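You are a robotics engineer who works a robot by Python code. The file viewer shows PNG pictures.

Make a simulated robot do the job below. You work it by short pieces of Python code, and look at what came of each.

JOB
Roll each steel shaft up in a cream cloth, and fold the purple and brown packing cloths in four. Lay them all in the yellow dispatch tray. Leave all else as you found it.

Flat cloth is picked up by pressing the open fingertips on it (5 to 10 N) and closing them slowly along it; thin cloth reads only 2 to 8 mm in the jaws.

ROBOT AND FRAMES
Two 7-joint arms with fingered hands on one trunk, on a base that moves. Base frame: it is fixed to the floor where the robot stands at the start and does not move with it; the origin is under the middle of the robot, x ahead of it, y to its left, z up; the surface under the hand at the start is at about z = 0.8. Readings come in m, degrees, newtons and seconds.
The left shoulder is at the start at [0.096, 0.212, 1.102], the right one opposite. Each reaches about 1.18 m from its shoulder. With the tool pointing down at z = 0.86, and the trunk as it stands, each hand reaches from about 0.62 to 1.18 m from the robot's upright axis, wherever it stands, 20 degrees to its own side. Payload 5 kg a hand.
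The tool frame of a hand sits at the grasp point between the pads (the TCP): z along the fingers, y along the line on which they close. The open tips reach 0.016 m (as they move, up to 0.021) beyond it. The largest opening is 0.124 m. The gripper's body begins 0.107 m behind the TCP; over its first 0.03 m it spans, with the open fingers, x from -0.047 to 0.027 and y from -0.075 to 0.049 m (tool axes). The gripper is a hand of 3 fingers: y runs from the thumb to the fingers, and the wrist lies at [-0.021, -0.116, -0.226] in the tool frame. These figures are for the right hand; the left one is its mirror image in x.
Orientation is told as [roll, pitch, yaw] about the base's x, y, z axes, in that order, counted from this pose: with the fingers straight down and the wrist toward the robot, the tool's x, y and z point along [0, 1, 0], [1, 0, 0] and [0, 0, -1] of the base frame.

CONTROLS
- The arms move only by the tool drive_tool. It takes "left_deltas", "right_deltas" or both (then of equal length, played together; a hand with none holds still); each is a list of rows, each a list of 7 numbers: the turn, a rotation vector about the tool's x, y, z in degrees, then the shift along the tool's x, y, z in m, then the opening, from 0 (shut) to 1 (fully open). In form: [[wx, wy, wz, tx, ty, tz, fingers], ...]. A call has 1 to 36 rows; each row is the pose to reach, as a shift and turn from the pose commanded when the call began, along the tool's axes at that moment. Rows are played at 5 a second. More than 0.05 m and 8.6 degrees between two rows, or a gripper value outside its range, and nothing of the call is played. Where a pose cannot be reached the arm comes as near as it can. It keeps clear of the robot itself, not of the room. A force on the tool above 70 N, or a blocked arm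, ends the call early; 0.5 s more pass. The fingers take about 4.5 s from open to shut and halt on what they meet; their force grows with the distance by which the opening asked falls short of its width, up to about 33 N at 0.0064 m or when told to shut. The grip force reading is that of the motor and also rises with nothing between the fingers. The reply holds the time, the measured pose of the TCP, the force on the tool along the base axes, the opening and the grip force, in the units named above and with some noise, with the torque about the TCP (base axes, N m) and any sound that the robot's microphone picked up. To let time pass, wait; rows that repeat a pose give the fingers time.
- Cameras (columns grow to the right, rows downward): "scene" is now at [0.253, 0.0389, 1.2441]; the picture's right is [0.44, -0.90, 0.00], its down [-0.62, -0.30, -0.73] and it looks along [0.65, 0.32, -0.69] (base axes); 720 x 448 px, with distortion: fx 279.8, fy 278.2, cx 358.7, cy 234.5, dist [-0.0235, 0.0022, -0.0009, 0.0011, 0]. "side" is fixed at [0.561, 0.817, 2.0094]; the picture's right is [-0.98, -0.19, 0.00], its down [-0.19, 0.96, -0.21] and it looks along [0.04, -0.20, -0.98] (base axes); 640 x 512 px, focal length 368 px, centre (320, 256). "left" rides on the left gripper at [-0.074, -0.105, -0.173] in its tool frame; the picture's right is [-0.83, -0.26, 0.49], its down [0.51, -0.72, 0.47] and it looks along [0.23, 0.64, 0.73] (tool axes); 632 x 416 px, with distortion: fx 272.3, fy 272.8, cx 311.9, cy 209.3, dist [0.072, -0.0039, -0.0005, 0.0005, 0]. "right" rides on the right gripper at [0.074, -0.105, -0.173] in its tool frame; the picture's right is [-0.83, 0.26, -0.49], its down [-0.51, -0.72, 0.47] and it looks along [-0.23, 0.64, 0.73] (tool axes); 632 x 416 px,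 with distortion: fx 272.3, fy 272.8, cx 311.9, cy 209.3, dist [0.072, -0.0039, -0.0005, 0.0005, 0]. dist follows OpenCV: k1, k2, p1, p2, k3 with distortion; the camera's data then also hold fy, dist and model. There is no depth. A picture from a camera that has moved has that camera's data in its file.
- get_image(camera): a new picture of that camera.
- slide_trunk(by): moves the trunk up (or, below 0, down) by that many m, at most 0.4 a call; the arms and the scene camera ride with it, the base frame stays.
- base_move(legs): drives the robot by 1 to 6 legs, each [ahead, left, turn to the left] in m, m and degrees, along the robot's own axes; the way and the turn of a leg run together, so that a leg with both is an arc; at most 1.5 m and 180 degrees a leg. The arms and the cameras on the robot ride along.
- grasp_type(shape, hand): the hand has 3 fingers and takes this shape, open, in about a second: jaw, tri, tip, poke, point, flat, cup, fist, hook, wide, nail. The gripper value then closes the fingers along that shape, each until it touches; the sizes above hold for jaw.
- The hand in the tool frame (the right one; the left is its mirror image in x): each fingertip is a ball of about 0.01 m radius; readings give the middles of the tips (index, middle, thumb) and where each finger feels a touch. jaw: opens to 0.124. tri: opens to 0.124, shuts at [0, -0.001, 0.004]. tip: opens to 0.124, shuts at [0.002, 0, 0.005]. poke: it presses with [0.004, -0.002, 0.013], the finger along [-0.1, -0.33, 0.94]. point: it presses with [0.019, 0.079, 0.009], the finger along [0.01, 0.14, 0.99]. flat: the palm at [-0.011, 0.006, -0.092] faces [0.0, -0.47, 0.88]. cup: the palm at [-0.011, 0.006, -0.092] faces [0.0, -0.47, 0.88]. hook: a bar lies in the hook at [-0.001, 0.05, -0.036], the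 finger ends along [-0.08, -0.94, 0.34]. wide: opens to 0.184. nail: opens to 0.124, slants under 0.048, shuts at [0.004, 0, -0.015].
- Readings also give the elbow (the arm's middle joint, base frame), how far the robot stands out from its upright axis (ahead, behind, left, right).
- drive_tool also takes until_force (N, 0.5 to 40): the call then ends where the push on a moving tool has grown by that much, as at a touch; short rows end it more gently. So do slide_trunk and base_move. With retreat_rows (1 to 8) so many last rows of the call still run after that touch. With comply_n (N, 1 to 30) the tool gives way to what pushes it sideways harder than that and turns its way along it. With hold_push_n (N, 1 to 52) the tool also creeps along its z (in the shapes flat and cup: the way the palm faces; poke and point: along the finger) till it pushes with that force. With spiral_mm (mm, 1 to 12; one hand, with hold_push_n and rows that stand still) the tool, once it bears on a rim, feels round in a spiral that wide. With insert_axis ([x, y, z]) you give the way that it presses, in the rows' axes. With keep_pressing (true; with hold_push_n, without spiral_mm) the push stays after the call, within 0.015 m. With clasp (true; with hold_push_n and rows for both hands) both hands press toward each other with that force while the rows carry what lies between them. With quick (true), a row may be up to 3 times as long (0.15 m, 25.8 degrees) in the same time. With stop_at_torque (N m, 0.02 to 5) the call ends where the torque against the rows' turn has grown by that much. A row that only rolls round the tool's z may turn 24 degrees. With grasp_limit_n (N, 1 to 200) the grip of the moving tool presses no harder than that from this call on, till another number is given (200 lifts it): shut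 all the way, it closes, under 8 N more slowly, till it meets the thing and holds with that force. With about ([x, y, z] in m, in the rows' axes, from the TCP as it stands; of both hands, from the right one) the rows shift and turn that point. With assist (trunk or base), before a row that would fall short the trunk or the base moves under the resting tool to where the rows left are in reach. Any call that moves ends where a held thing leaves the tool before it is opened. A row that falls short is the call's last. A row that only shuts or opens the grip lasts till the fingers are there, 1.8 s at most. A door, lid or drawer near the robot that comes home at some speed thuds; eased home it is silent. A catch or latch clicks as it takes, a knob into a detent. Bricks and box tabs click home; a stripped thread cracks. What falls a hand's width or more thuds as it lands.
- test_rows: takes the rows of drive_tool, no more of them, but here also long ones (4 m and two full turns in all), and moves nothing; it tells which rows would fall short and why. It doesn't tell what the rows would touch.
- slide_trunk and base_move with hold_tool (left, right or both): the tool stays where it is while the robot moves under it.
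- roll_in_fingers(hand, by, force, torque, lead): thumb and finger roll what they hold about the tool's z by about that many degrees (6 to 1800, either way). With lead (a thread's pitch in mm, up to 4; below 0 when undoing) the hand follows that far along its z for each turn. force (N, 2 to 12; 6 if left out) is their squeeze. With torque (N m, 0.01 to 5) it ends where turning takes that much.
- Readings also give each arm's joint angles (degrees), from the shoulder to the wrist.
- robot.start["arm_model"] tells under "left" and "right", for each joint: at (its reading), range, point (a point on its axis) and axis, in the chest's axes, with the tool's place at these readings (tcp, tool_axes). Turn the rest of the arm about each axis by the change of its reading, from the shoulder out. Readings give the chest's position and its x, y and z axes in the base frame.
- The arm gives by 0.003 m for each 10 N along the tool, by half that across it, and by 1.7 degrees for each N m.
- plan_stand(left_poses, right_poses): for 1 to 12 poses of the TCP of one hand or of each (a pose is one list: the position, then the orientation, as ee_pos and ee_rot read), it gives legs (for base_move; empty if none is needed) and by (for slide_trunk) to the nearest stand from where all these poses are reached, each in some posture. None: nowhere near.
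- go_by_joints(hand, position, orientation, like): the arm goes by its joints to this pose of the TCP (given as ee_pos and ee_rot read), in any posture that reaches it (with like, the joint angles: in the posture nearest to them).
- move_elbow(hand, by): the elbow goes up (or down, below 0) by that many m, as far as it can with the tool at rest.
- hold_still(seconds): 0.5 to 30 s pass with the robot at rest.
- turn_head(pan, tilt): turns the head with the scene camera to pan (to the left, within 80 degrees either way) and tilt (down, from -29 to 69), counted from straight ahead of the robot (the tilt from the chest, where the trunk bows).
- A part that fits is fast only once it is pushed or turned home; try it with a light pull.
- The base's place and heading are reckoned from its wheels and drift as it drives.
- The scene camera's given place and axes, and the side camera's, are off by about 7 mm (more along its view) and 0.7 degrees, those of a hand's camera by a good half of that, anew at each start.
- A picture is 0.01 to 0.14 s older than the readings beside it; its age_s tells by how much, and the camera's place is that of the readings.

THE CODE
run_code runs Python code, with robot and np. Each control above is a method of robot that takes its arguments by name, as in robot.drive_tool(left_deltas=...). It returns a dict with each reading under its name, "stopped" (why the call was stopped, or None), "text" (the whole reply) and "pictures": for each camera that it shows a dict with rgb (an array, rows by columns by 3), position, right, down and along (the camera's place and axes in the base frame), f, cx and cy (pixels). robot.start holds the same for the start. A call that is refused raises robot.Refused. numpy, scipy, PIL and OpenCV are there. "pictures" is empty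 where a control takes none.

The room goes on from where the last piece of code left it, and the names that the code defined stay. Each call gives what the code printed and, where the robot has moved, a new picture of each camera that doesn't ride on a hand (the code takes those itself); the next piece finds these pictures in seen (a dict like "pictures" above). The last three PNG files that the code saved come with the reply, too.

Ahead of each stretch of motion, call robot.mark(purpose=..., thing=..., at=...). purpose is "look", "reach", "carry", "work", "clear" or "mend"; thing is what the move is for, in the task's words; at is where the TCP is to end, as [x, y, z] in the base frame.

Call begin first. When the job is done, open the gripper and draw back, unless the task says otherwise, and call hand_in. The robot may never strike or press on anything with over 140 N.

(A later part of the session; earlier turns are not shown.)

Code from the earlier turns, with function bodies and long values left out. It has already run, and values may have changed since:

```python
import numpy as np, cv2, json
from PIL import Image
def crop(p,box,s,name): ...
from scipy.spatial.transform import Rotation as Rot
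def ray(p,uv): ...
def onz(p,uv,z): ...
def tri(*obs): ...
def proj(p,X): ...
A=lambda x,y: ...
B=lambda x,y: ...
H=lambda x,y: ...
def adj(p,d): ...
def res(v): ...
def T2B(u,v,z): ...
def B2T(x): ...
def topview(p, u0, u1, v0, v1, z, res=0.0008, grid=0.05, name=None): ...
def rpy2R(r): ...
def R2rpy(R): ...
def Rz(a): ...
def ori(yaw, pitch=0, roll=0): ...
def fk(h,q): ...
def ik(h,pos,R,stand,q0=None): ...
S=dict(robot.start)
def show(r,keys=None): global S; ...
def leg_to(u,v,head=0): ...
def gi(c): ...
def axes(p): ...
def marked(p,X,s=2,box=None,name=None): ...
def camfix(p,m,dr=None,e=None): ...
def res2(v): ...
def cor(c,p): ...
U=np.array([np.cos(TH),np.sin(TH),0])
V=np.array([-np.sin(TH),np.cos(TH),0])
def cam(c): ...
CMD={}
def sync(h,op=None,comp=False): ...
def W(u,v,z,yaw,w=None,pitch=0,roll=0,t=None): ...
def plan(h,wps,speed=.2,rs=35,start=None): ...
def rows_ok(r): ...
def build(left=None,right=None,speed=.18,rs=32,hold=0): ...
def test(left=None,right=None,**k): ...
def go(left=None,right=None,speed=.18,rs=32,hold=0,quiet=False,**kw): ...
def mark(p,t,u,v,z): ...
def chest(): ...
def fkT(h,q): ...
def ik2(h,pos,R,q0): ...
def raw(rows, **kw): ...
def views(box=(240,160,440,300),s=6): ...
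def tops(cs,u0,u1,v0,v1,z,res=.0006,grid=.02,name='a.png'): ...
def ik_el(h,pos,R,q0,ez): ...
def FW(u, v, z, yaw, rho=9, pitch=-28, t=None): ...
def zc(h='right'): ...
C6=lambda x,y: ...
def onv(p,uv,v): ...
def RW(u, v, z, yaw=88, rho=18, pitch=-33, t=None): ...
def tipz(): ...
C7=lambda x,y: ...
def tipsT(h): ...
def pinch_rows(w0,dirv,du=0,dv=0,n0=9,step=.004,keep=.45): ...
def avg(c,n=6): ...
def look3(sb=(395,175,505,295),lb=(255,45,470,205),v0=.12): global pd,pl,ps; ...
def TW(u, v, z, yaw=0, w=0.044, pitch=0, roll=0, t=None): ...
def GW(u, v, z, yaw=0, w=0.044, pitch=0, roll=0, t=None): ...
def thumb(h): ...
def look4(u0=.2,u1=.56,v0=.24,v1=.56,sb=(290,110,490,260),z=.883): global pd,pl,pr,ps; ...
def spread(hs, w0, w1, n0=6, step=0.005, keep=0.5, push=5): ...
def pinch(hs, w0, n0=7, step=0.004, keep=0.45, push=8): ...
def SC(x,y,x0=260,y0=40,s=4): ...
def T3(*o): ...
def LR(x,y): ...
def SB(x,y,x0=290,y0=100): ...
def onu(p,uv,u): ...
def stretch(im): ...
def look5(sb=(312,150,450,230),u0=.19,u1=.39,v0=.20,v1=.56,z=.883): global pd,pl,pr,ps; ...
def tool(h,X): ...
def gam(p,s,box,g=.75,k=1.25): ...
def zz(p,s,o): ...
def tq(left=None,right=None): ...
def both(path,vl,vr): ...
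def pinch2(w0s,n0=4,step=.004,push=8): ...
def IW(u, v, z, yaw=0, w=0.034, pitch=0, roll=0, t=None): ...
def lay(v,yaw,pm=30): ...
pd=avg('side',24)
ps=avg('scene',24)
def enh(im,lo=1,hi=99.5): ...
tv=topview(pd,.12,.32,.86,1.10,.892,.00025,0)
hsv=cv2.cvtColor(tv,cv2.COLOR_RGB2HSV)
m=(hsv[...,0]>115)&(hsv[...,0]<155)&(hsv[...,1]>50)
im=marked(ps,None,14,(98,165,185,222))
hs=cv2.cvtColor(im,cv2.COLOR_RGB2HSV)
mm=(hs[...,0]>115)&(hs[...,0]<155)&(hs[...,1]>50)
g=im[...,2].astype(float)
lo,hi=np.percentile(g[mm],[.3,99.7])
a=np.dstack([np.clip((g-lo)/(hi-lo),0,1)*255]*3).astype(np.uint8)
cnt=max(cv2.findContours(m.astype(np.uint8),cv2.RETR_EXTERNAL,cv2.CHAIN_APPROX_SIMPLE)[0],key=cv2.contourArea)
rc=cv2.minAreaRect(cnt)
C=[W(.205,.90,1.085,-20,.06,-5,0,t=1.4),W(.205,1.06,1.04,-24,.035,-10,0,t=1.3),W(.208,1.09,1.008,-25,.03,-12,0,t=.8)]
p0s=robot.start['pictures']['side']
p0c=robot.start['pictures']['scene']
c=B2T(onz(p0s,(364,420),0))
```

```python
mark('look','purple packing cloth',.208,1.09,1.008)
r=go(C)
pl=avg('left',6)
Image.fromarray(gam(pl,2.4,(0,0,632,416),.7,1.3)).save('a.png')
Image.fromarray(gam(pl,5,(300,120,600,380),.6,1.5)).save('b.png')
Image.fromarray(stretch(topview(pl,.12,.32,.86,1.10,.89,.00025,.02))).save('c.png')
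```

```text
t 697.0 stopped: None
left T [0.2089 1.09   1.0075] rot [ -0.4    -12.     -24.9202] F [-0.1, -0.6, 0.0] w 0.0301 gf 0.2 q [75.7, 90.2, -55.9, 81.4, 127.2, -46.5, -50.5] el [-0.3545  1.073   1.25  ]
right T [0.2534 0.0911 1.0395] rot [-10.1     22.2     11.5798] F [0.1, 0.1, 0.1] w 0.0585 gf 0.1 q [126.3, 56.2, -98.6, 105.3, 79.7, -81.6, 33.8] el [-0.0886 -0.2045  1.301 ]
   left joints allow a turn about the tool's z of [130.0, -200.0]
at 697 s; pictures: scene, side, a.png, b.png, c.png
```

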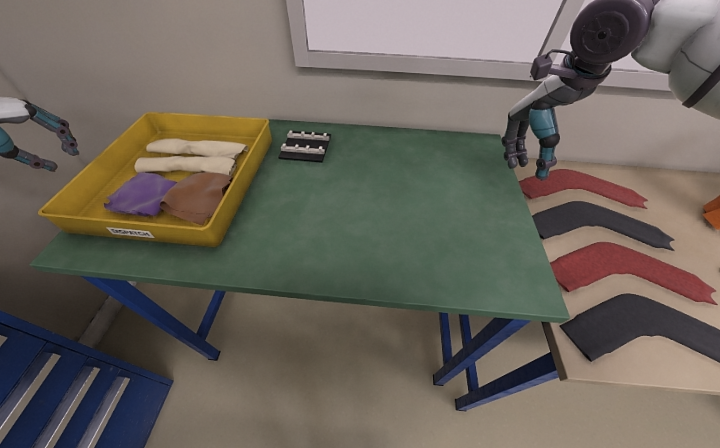

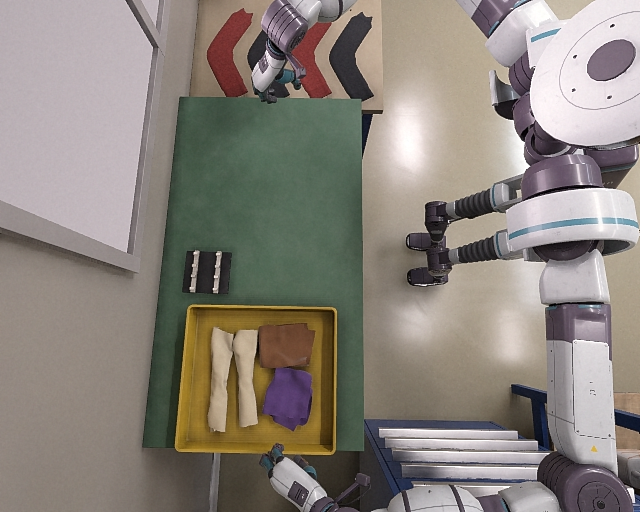

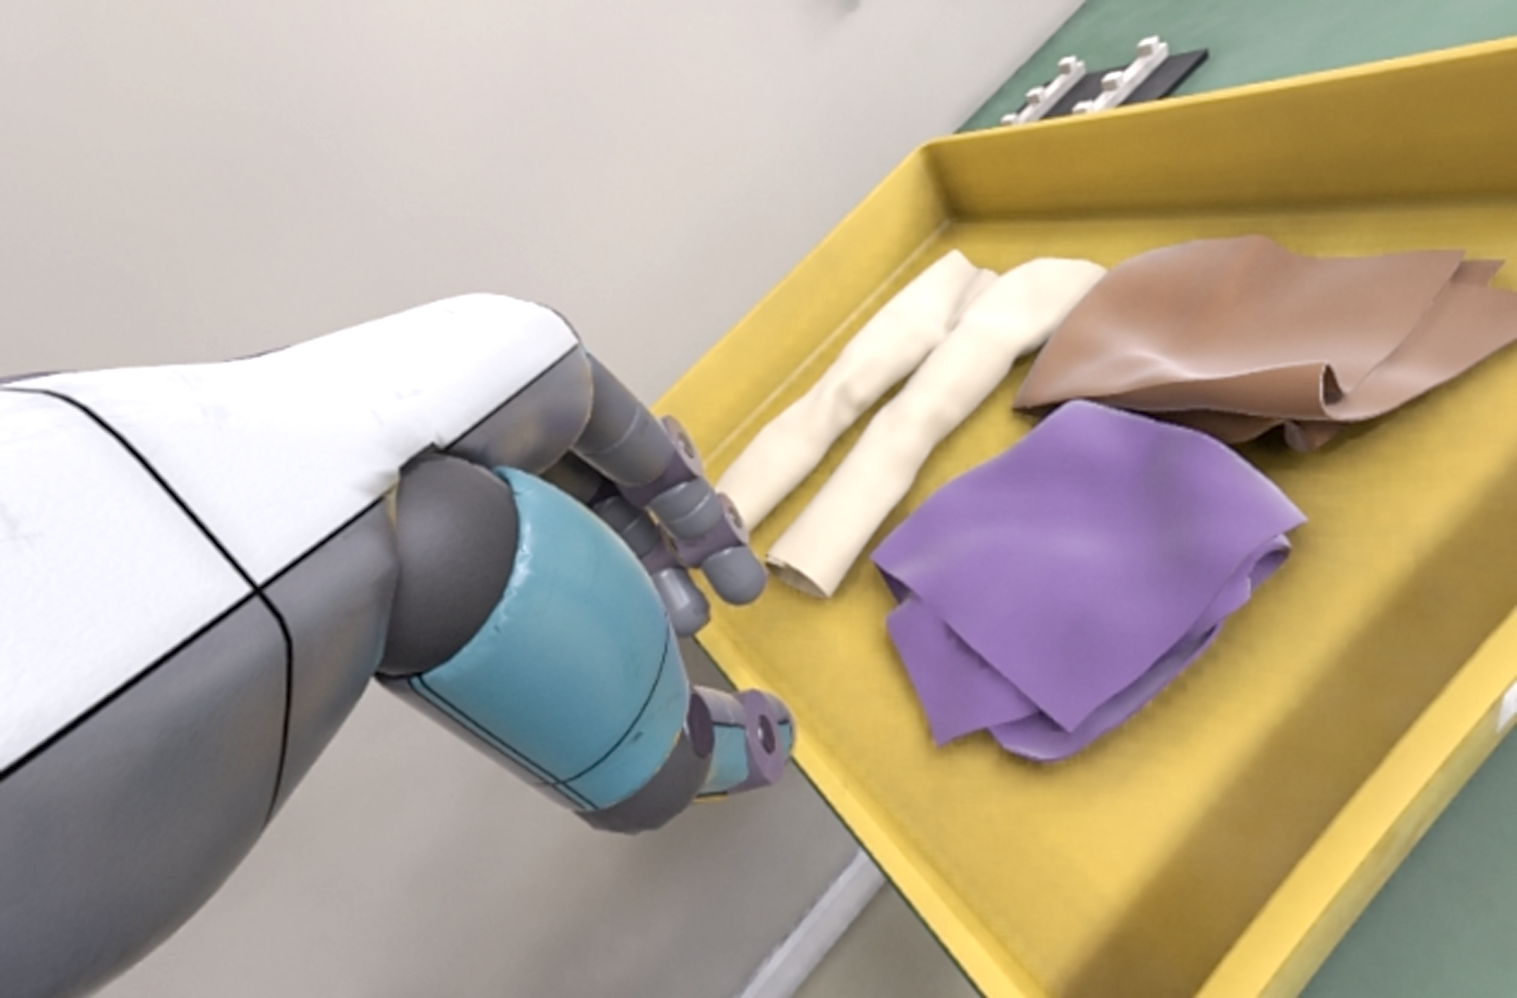

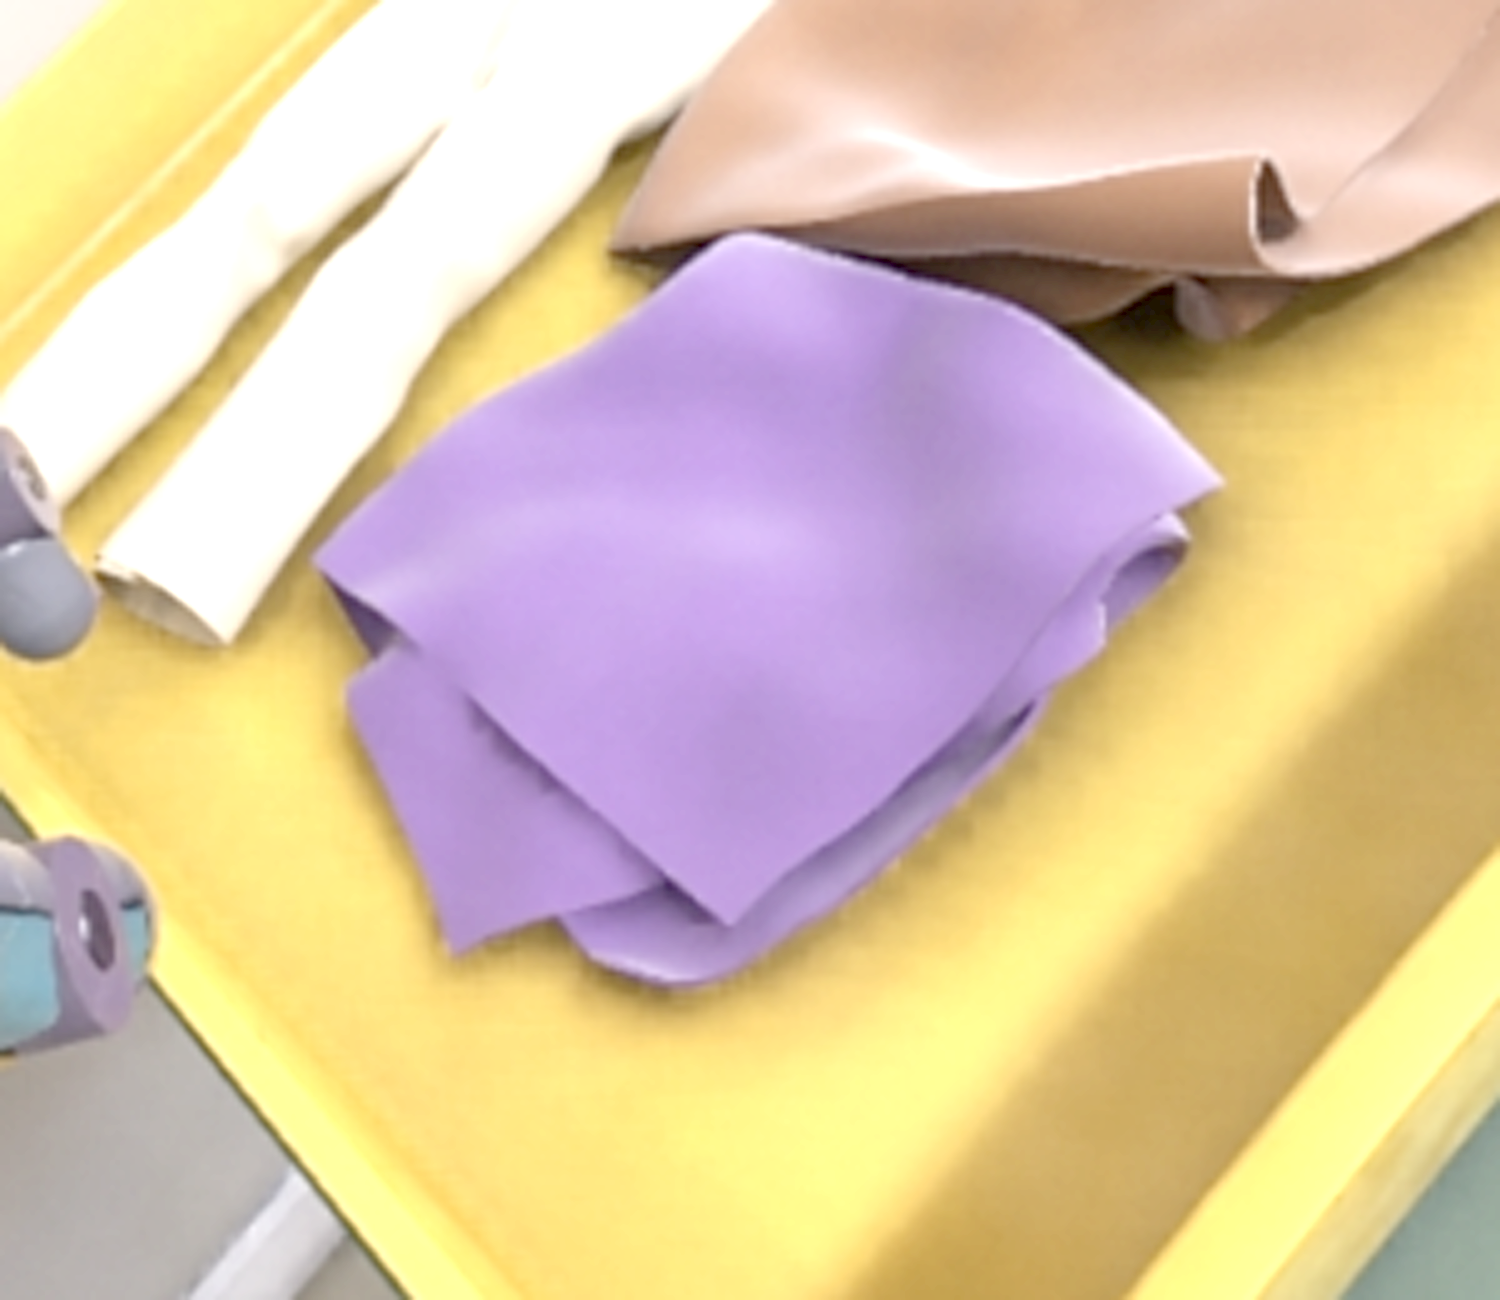

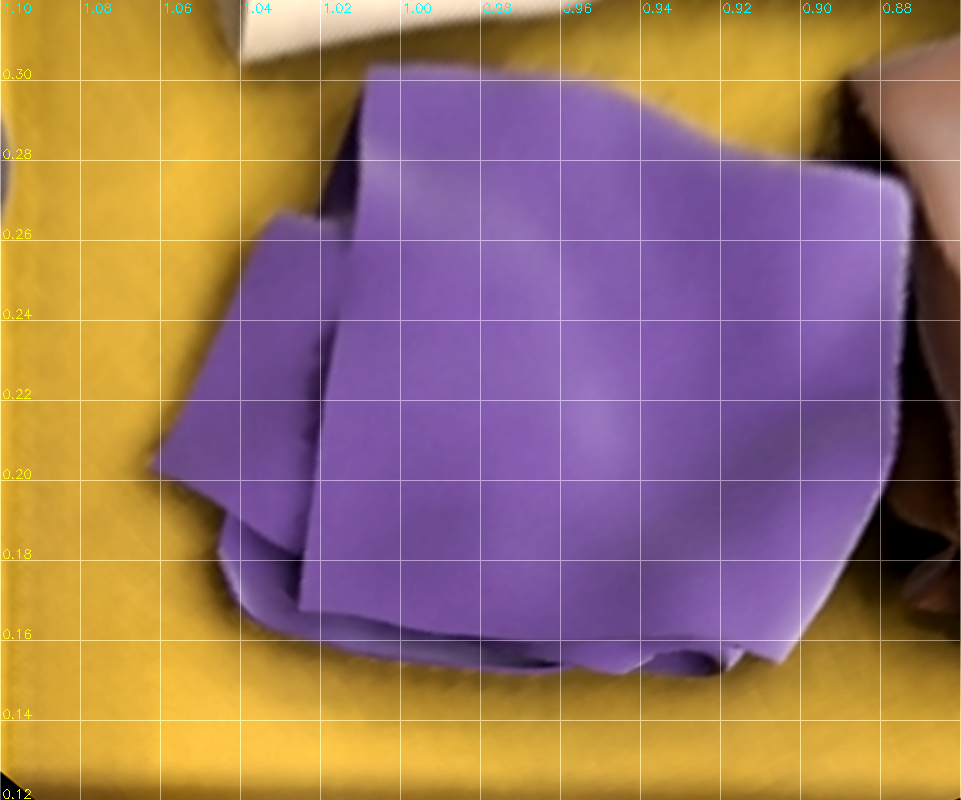

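```python
ps=avg('scene',12);pd=avg('side',12)
Image.fromarray(gam(pl,6,(410,85,632,215),.7,1.35)).save('a.png')
Image.fromarray(gam(ps,9,(95,150,245,235),.7,1.35)).save('b.png')
Image.fromarray(gam(pd,10,(250,315,330,440),.6,1.7)).save('c.png')
```

```text
at 697 s; pictures: a.png, b.png, c.png
```

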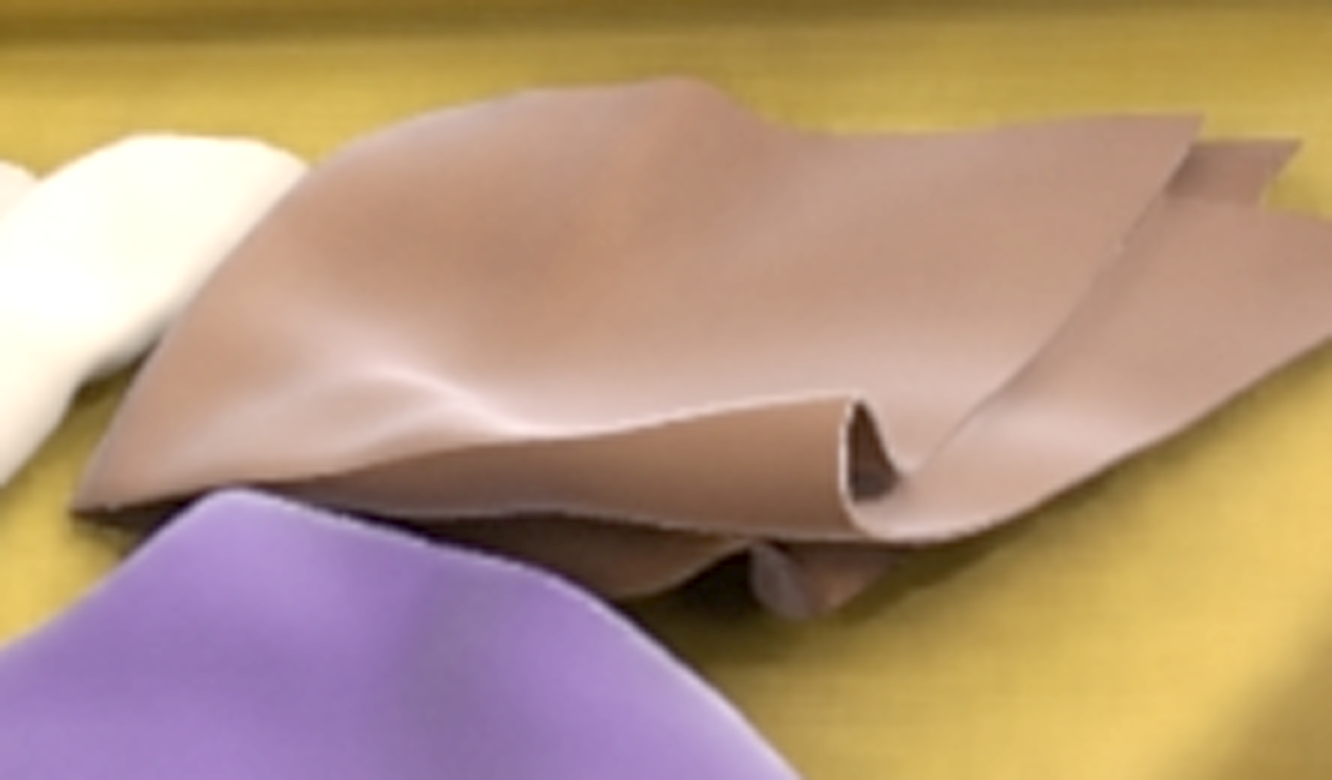

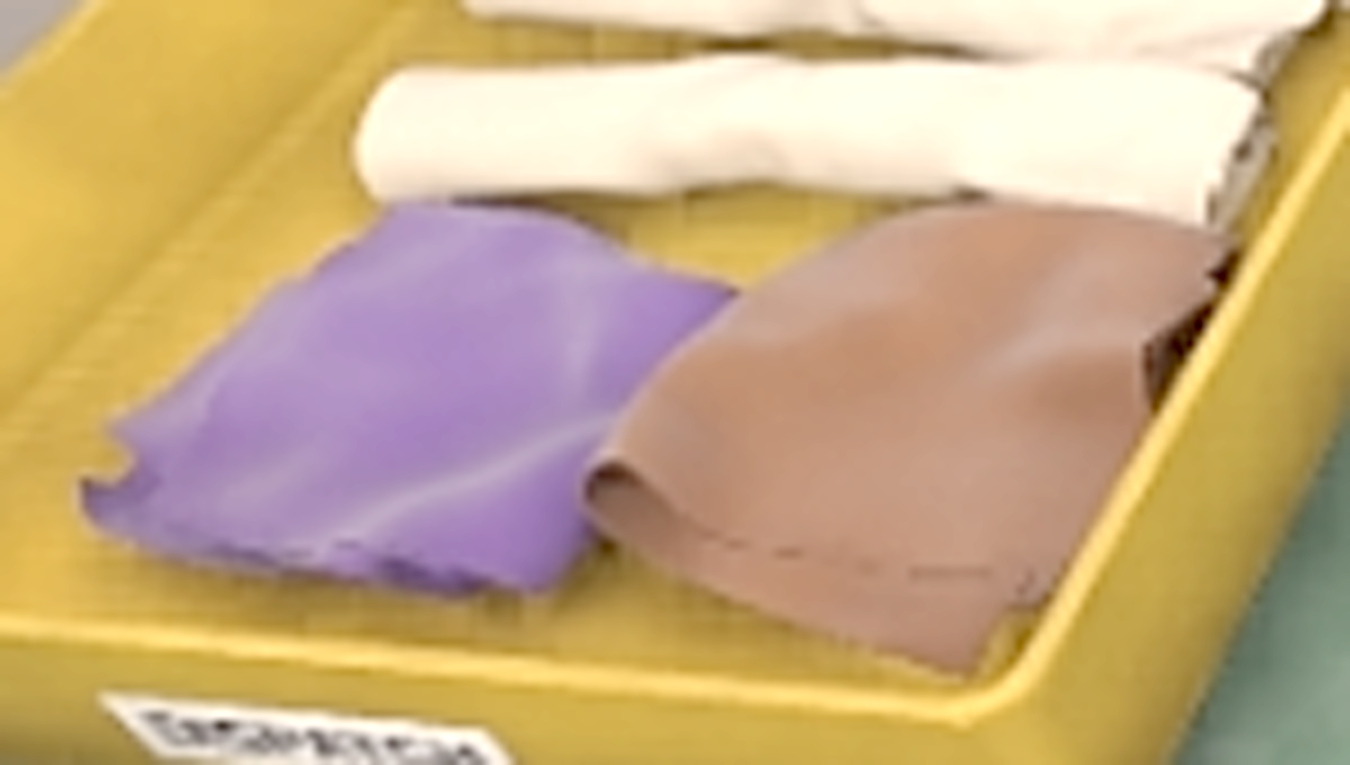

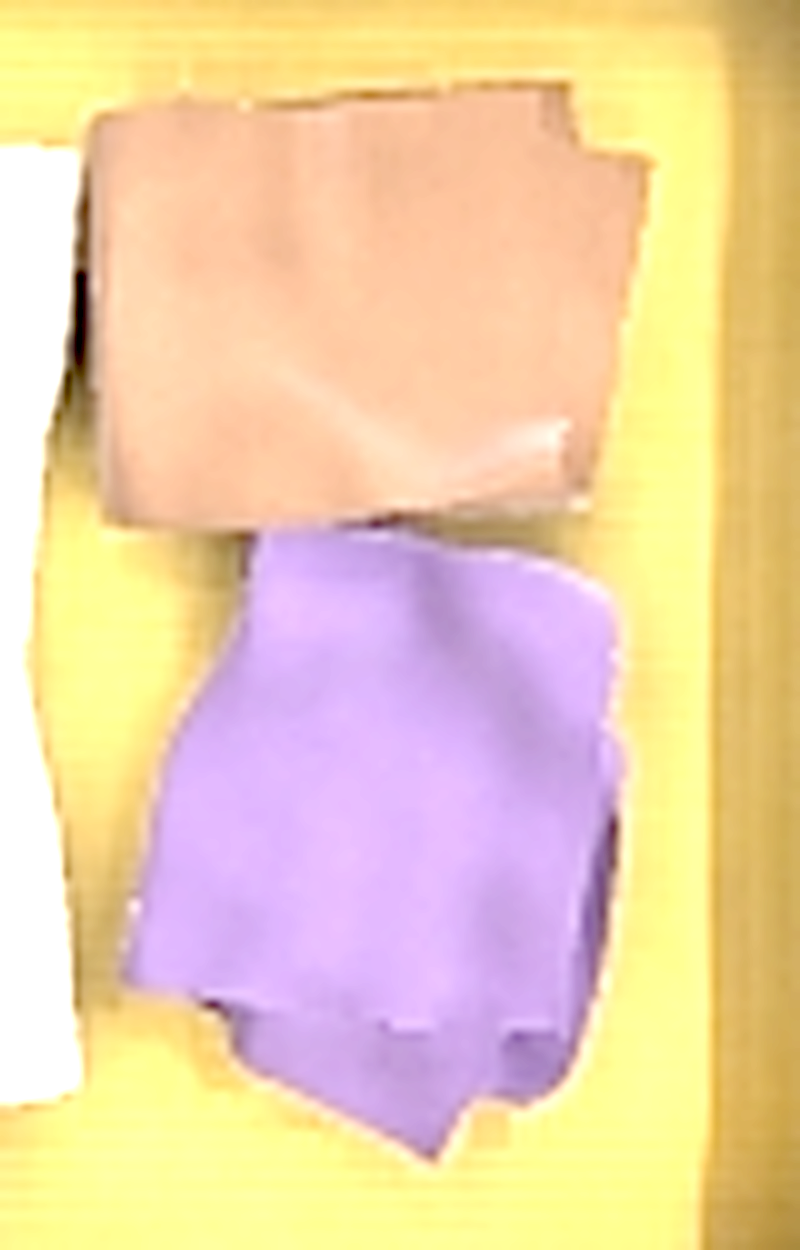

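```python
a=zz(pl,6,(410,85));a5=zz(pl,5,(300,120));b=zz(ps,9,(95,150));c=zz(pd,10,(250,315))
print('brown loop top',end=' ');T3(a(857,398),b(615,460),c(568,435))
print('brown loop bottom',end=' ');T3(a(880,538),b(605,522),c(590,505))
print('brown far-left',end=' ');T3(a(78,512),c(105,520))
print('brown L4 corner',end=' ');T3(a(1203,116),c(545,95))
print('brown L1 corner',end=' ');T3(a(1300,142),c(570,84))
print('brown wave',end=' ');T3(a(680,78),b(1150,340),c(315,105))
print('purple L4 corner',end=' ');T3(a5(730,925),c(562,1032))
print('purple L3 corner',end=' ');T3(a5(457,955),b(108,430),c(437,1163))
print('purple L4 foldend',end=' ');T3(a5(315,560),b(395,205),c(122,985))
print('purple centre corner',end=' ');T3(a5(745,232),b(738,290),c(255,530))
print('purple near fold end',end=' ');T3(a5(1223,485),b(540,590),c(612,598))
print('purple curl',end=' ');T3(a5(590,955),b(80,483),c(510,1105))
print('purple crest mid',end=' ');T3(a5(1000,300),c(420,540))
```

```text
brown loop top [0.166  0.868  0.9372] [0.0029 0.0033 0.0042]
brown loop bottom [0.1597 0.8821 0.9205] [0.0029 0.0016 0.0024]
brown far-left [0.3012 0.8905 0.8907] [0.003 0.003]
brown L4 corner [0.1756 0.7681 0.8991] [0.002 0.002]
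brown L1 corner [0.1674 0.7642 0.8905] [0.0033 0.0033]
brown wave [0.2448 0.7725 0.914 ] [0.0024 0.0031 0.0009]
purple L4 corner [0.1654 1.0278 0.8977] [0.0015 0.0015]
purple L3 corner [0.1993 1.0634 0.8975] [0.0013 0.0008 0.0015]
purple L4 foldend [0.2844 1.0158 0.9127] [0.0034 0.0038 0.0047]
purple centre corner [0.2535 0.8931 0.9163] [0.003  0.0018 0.003 ]
purple near fold end [0.1539 0.9103 0.897 ] [0.0024 0.0016 0.0016]
purple curl [0.1767 1.0482 0.9035] [0.001  0.0038 0.0039]
purple crest mid [0.2045 0.892  0.9072] [0.0065 0.0065]
at 697 s; pictures: none, as the robot has not moved
```

```python
pl=avg('left',24)
im=marked(pl,None,12,(470,140,590,200)).astype(float)/255
Image.fromarray((np.clip((im**.5-.2)*1.9,0,1)*255).astype(np.uint8)).save('a.png')
for q in((800,617),(620,600),(890,562),(760,542)):
    print(q,[B2T(onz(pl,a(*q)[1],z)).round(3) for z in(.887,.90,.91)])
print(B2T(np.array(pl['position'])))
Image.fromarray(gam(avg('scene',24),16,(150,180,230,228),.7,1.35)).save('b.png')
```

```text
(800, 617) [array([0.172, 0.872, 0.887]), array([0.167, 0.882, 0.9  ]), array([0.162, 0.89 , 0.91 ])]
(620, 600) [array([0.196, 0.876, 0.887]), array([0.189, 0.886, 0.9  ]), array([0.184, 0.894, 0.91 ])]
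(890, 562) [array([0.168, 0.857, 0.887]), array([0.162, 0.868, 0.9  ]), array([0.158, 0.877, 0.91 ])]
(760, 542) [array([0.185, 0.858, 0.887]), array([0.179, 0.869, 0.9  ]), array([0.174, 0.877, 0.91 ])]
[0.0526 1.0819 1.157 ]
at 697 s; pictures: a.png, b.png
```

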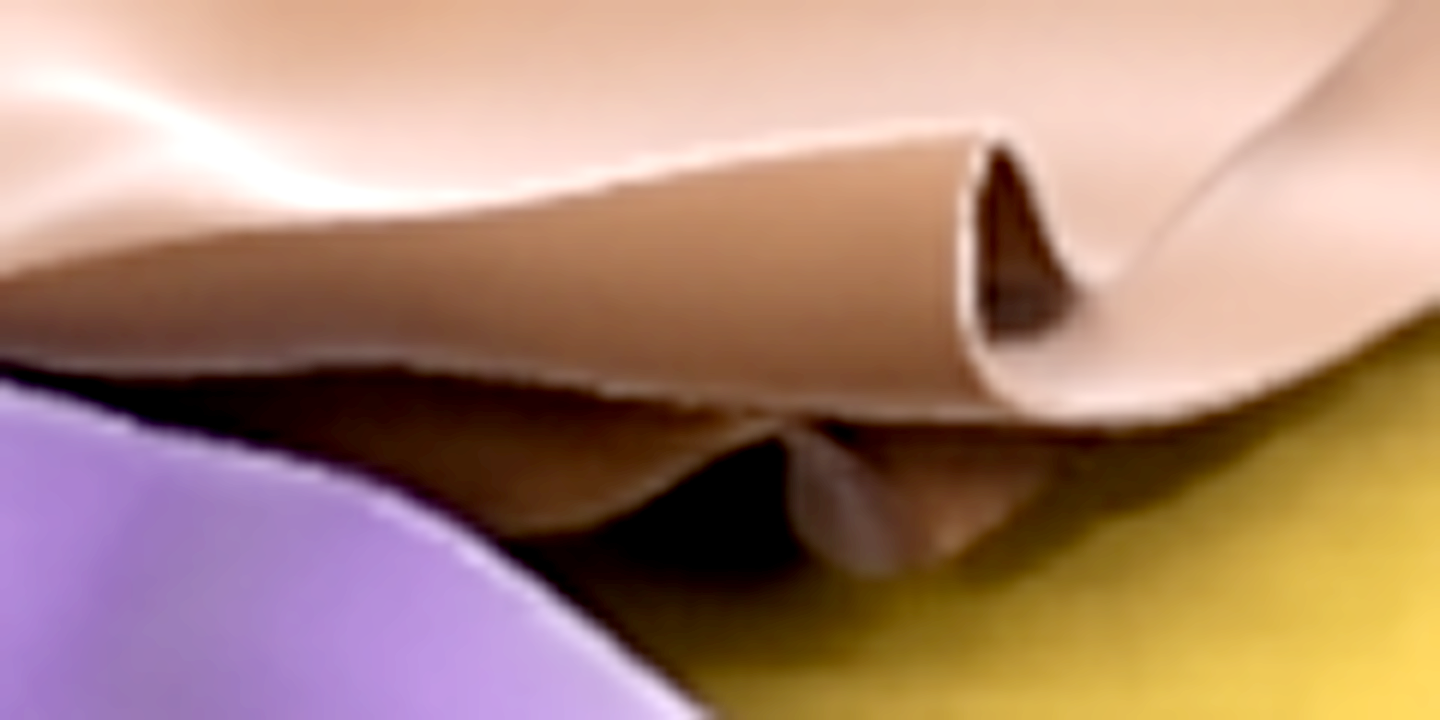

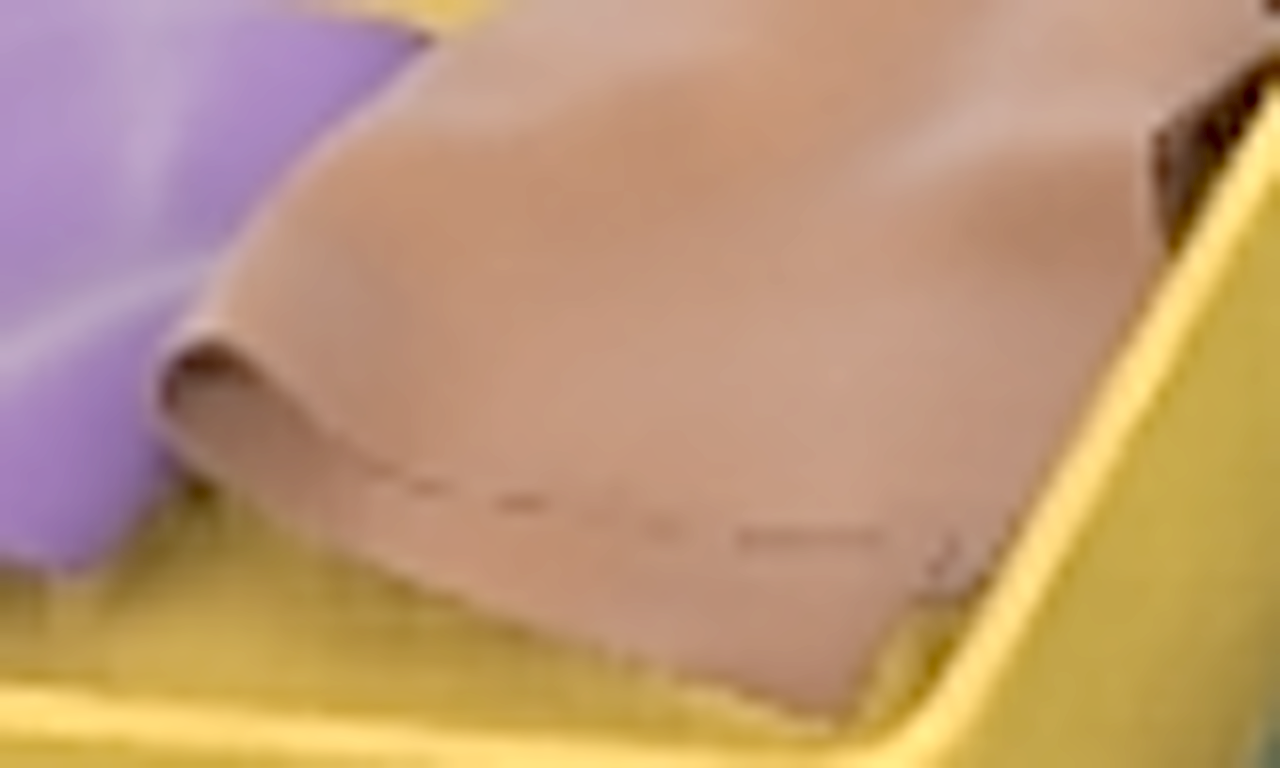

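```python
mark('mend','brown packing cloth',.289,.843,.90)
C=[W(.222,1.02,1.005,-52,.02,-7,0,t=1.1),W(.252,.885,.972,-88,.014,-1,0,t=1.5),W(.262,.858,.932,-95,.014,0,0,t=.9)]
print(tq(C))
r=go(C,quiet=True)
r=go([W(.262,.858,.893,-95,.014,0,0,t=1.6)],until_force=3)
print(tipsT('left'))
pl=avg('left',4);ps=avg('scene',6)
Image.fromarray(gam(pl,3,(150,100,632,416),.7,1.35)).save('a.png')
Image.fromarray(gam(ps,9,(95,140,245,235),.7,1.35)).save('b.png')
```

```text
18 every row is in reach
t 703.1 stopped: stopped in row 8 (left hand): the force on the tool changed by as much as was asked; the commanded pose now lies on the row's line, as far along as the tool got
left T [0.2622 0.8568 0.902 ] rot [ -0.2     -0.1    -95.2202] F [0.4, -0.6, 0.8] w 0.0146 gf 0.0 q [88.9, 60.6, -63.3, 71.9, 114.1, -87.2, -88.6] el [-0.1474  0.9973  1.1469]
right T [0.2533 0.0911 1.0394] rot [-10.1     22.2     11.5798] F [-0.1, 0.2, 0.3] w 0.0585 gf 0.1 q [126.4, 56.2, -98.6, 105.3, 79.8, -81.6, 33.8] el [-0.0885 -0.2046  1.3001]
   left joints allow a turn about the tool's z of [90.0, -240.0]
   stopped in row 8 (left hand) the force on the tool changed by as much as was asked; the commanded pose now lies on the row's line, as far along as the tool got
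[[0.2534 0.8405 0.8969]
 [0.2758 0.8388 0.8968]
 [0.2642 0.8749 0.8983]]
at 703 s; pictures: scene, side, a.png, b.png
```

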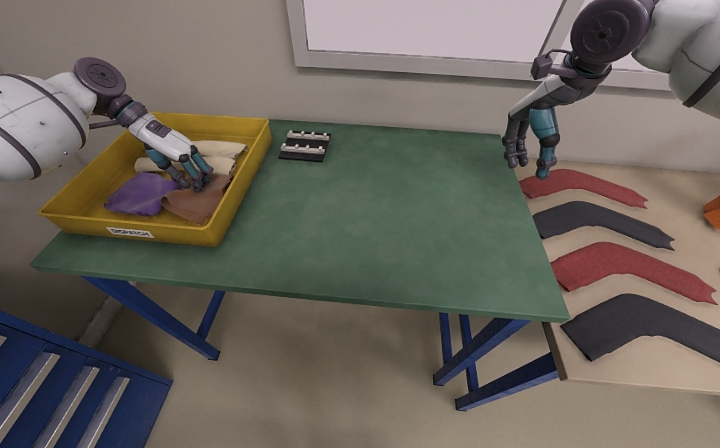

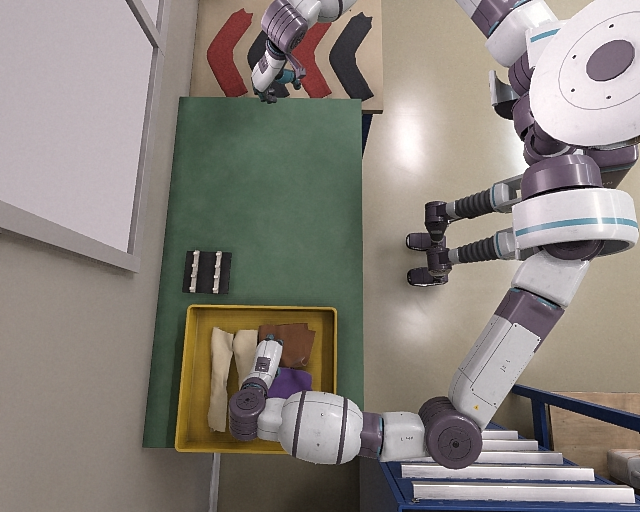

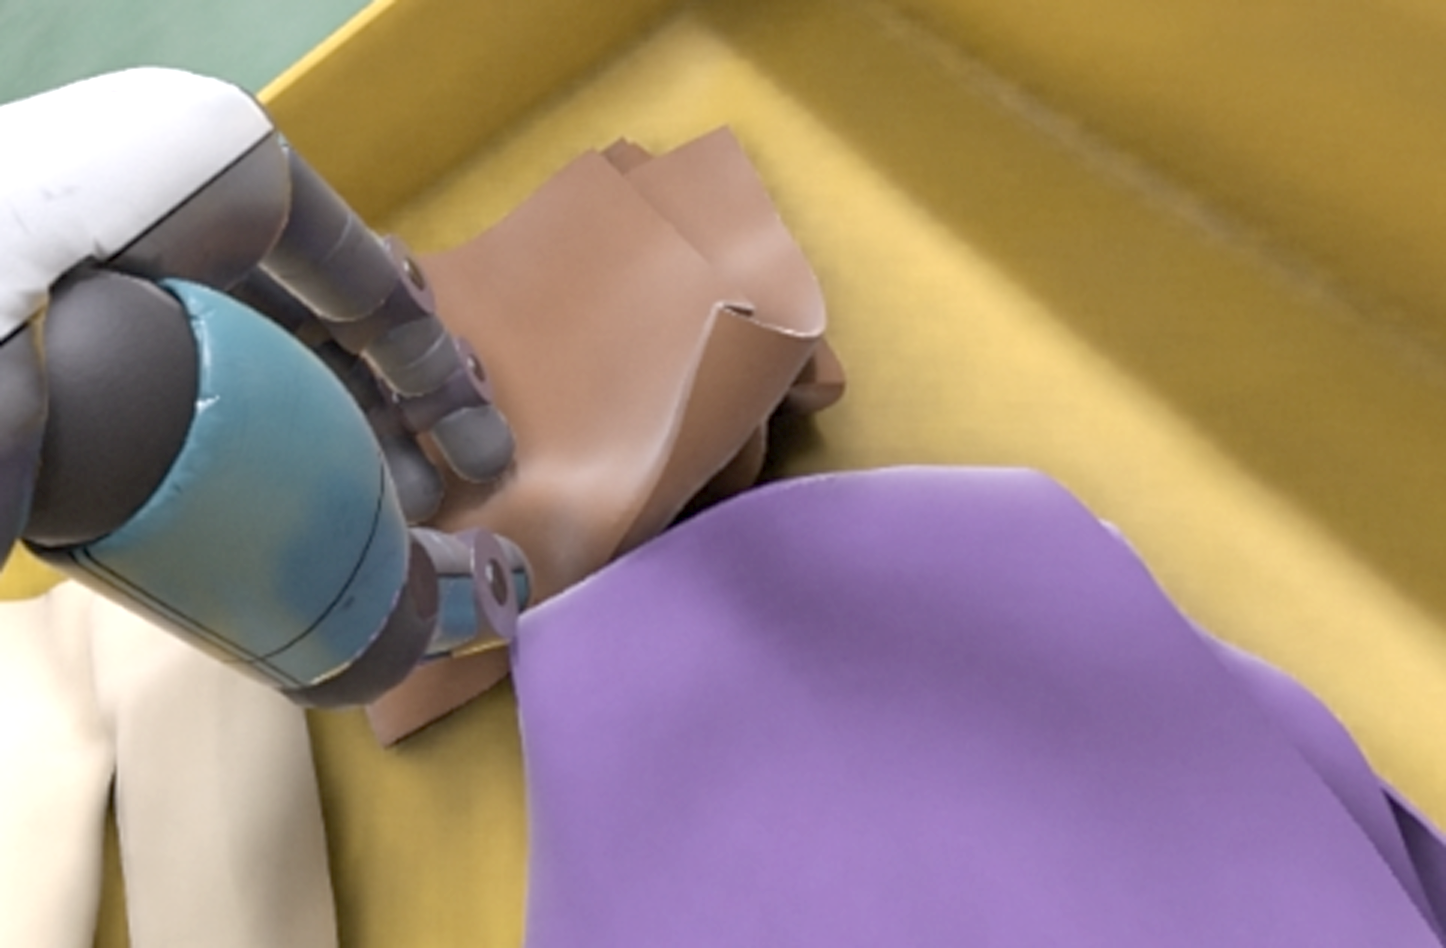

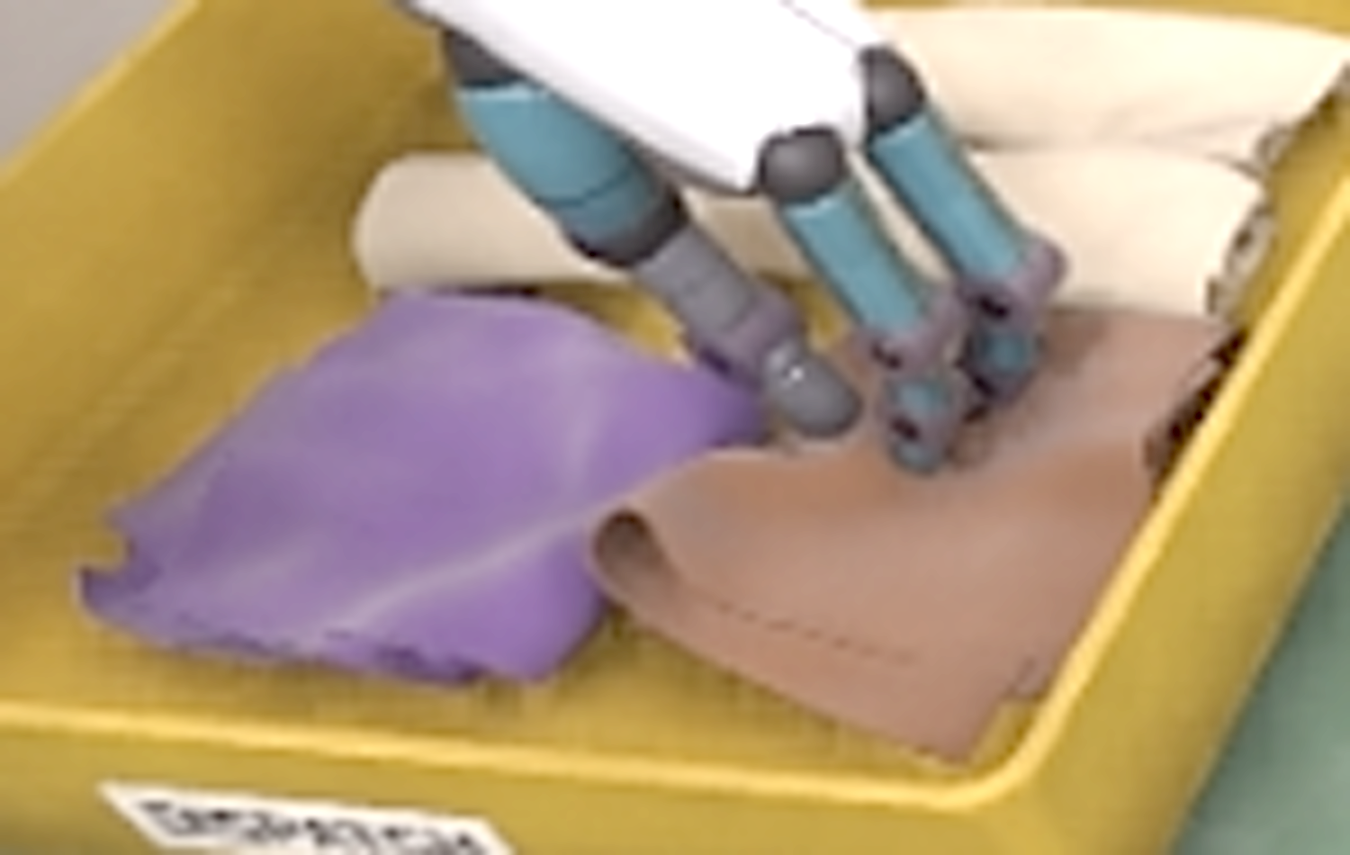

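```python
def drag(h,du,dv,dyaw=0,push=3,ss=(0,0,.08,.22,.40,.58,.76,.9,1,1)):
    _p,_R,_o=CMD[h];dd=_R.T@(U*du+V*dv);rv_=_R.T@np.array([0,0,dyaw])
    rr=robot.drive_tool(**{h+'_deltas':[list(map(float,rv_*s))+list(map(float,dd*s))+[float(_o)] for s in ss]},hold_push_n=push);show(rr)
    sync(h,comp=True);CMD[h][1]=Rot.from_euler('z',dyaw,degrees=True).as_matrix()@_R
    return rr
r=drag('left',.019,-.012,-7,push=3.5)
pl=avg('left',4);ps=avg('scene',6);pd=avg('side',4)
Image.fromarray(gam(pl,3,(150,100,632,416),.7,1.35)).save('a.png')
Image.fromarray(gam(ps,9,(95,140,245,235),.7,1.35)).save('b.png')
Image.fromarray(np.hstack([topview(p,.10,.42,.72,1.00,.892,.0004,.02) for p in (pl,pd)])).save('c.png')
```

```text
t 705.6 stopped: None
left T [0.2806 0.8442 0.9023] rot [   0.1      -0.4    -102.2202] F [0.6, -0.4, 4.1] w 0.0119 gf 0.1 q [90.8, 56.1, -63.5, 66.7, 112.6, -92.4, -94.6] el [-0.1158  0.9754  1.1422]
right T [0.2528 0.0908 1.0398] rot [-10.1     22.2     11.5798] F [0.0, 0.1, -0.2] w 0.0585 gf 0.0 q [126.4, 56.2, -98.6, 105.3, 79.8, -81.6, 33.8] el [-0.0885 -0.2046  1.3001]
   left joints allow a turn about the tool's z of [90.0, -240.0]
at 706 s; pictures: scene, side, a.png, b.png, c.png
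```

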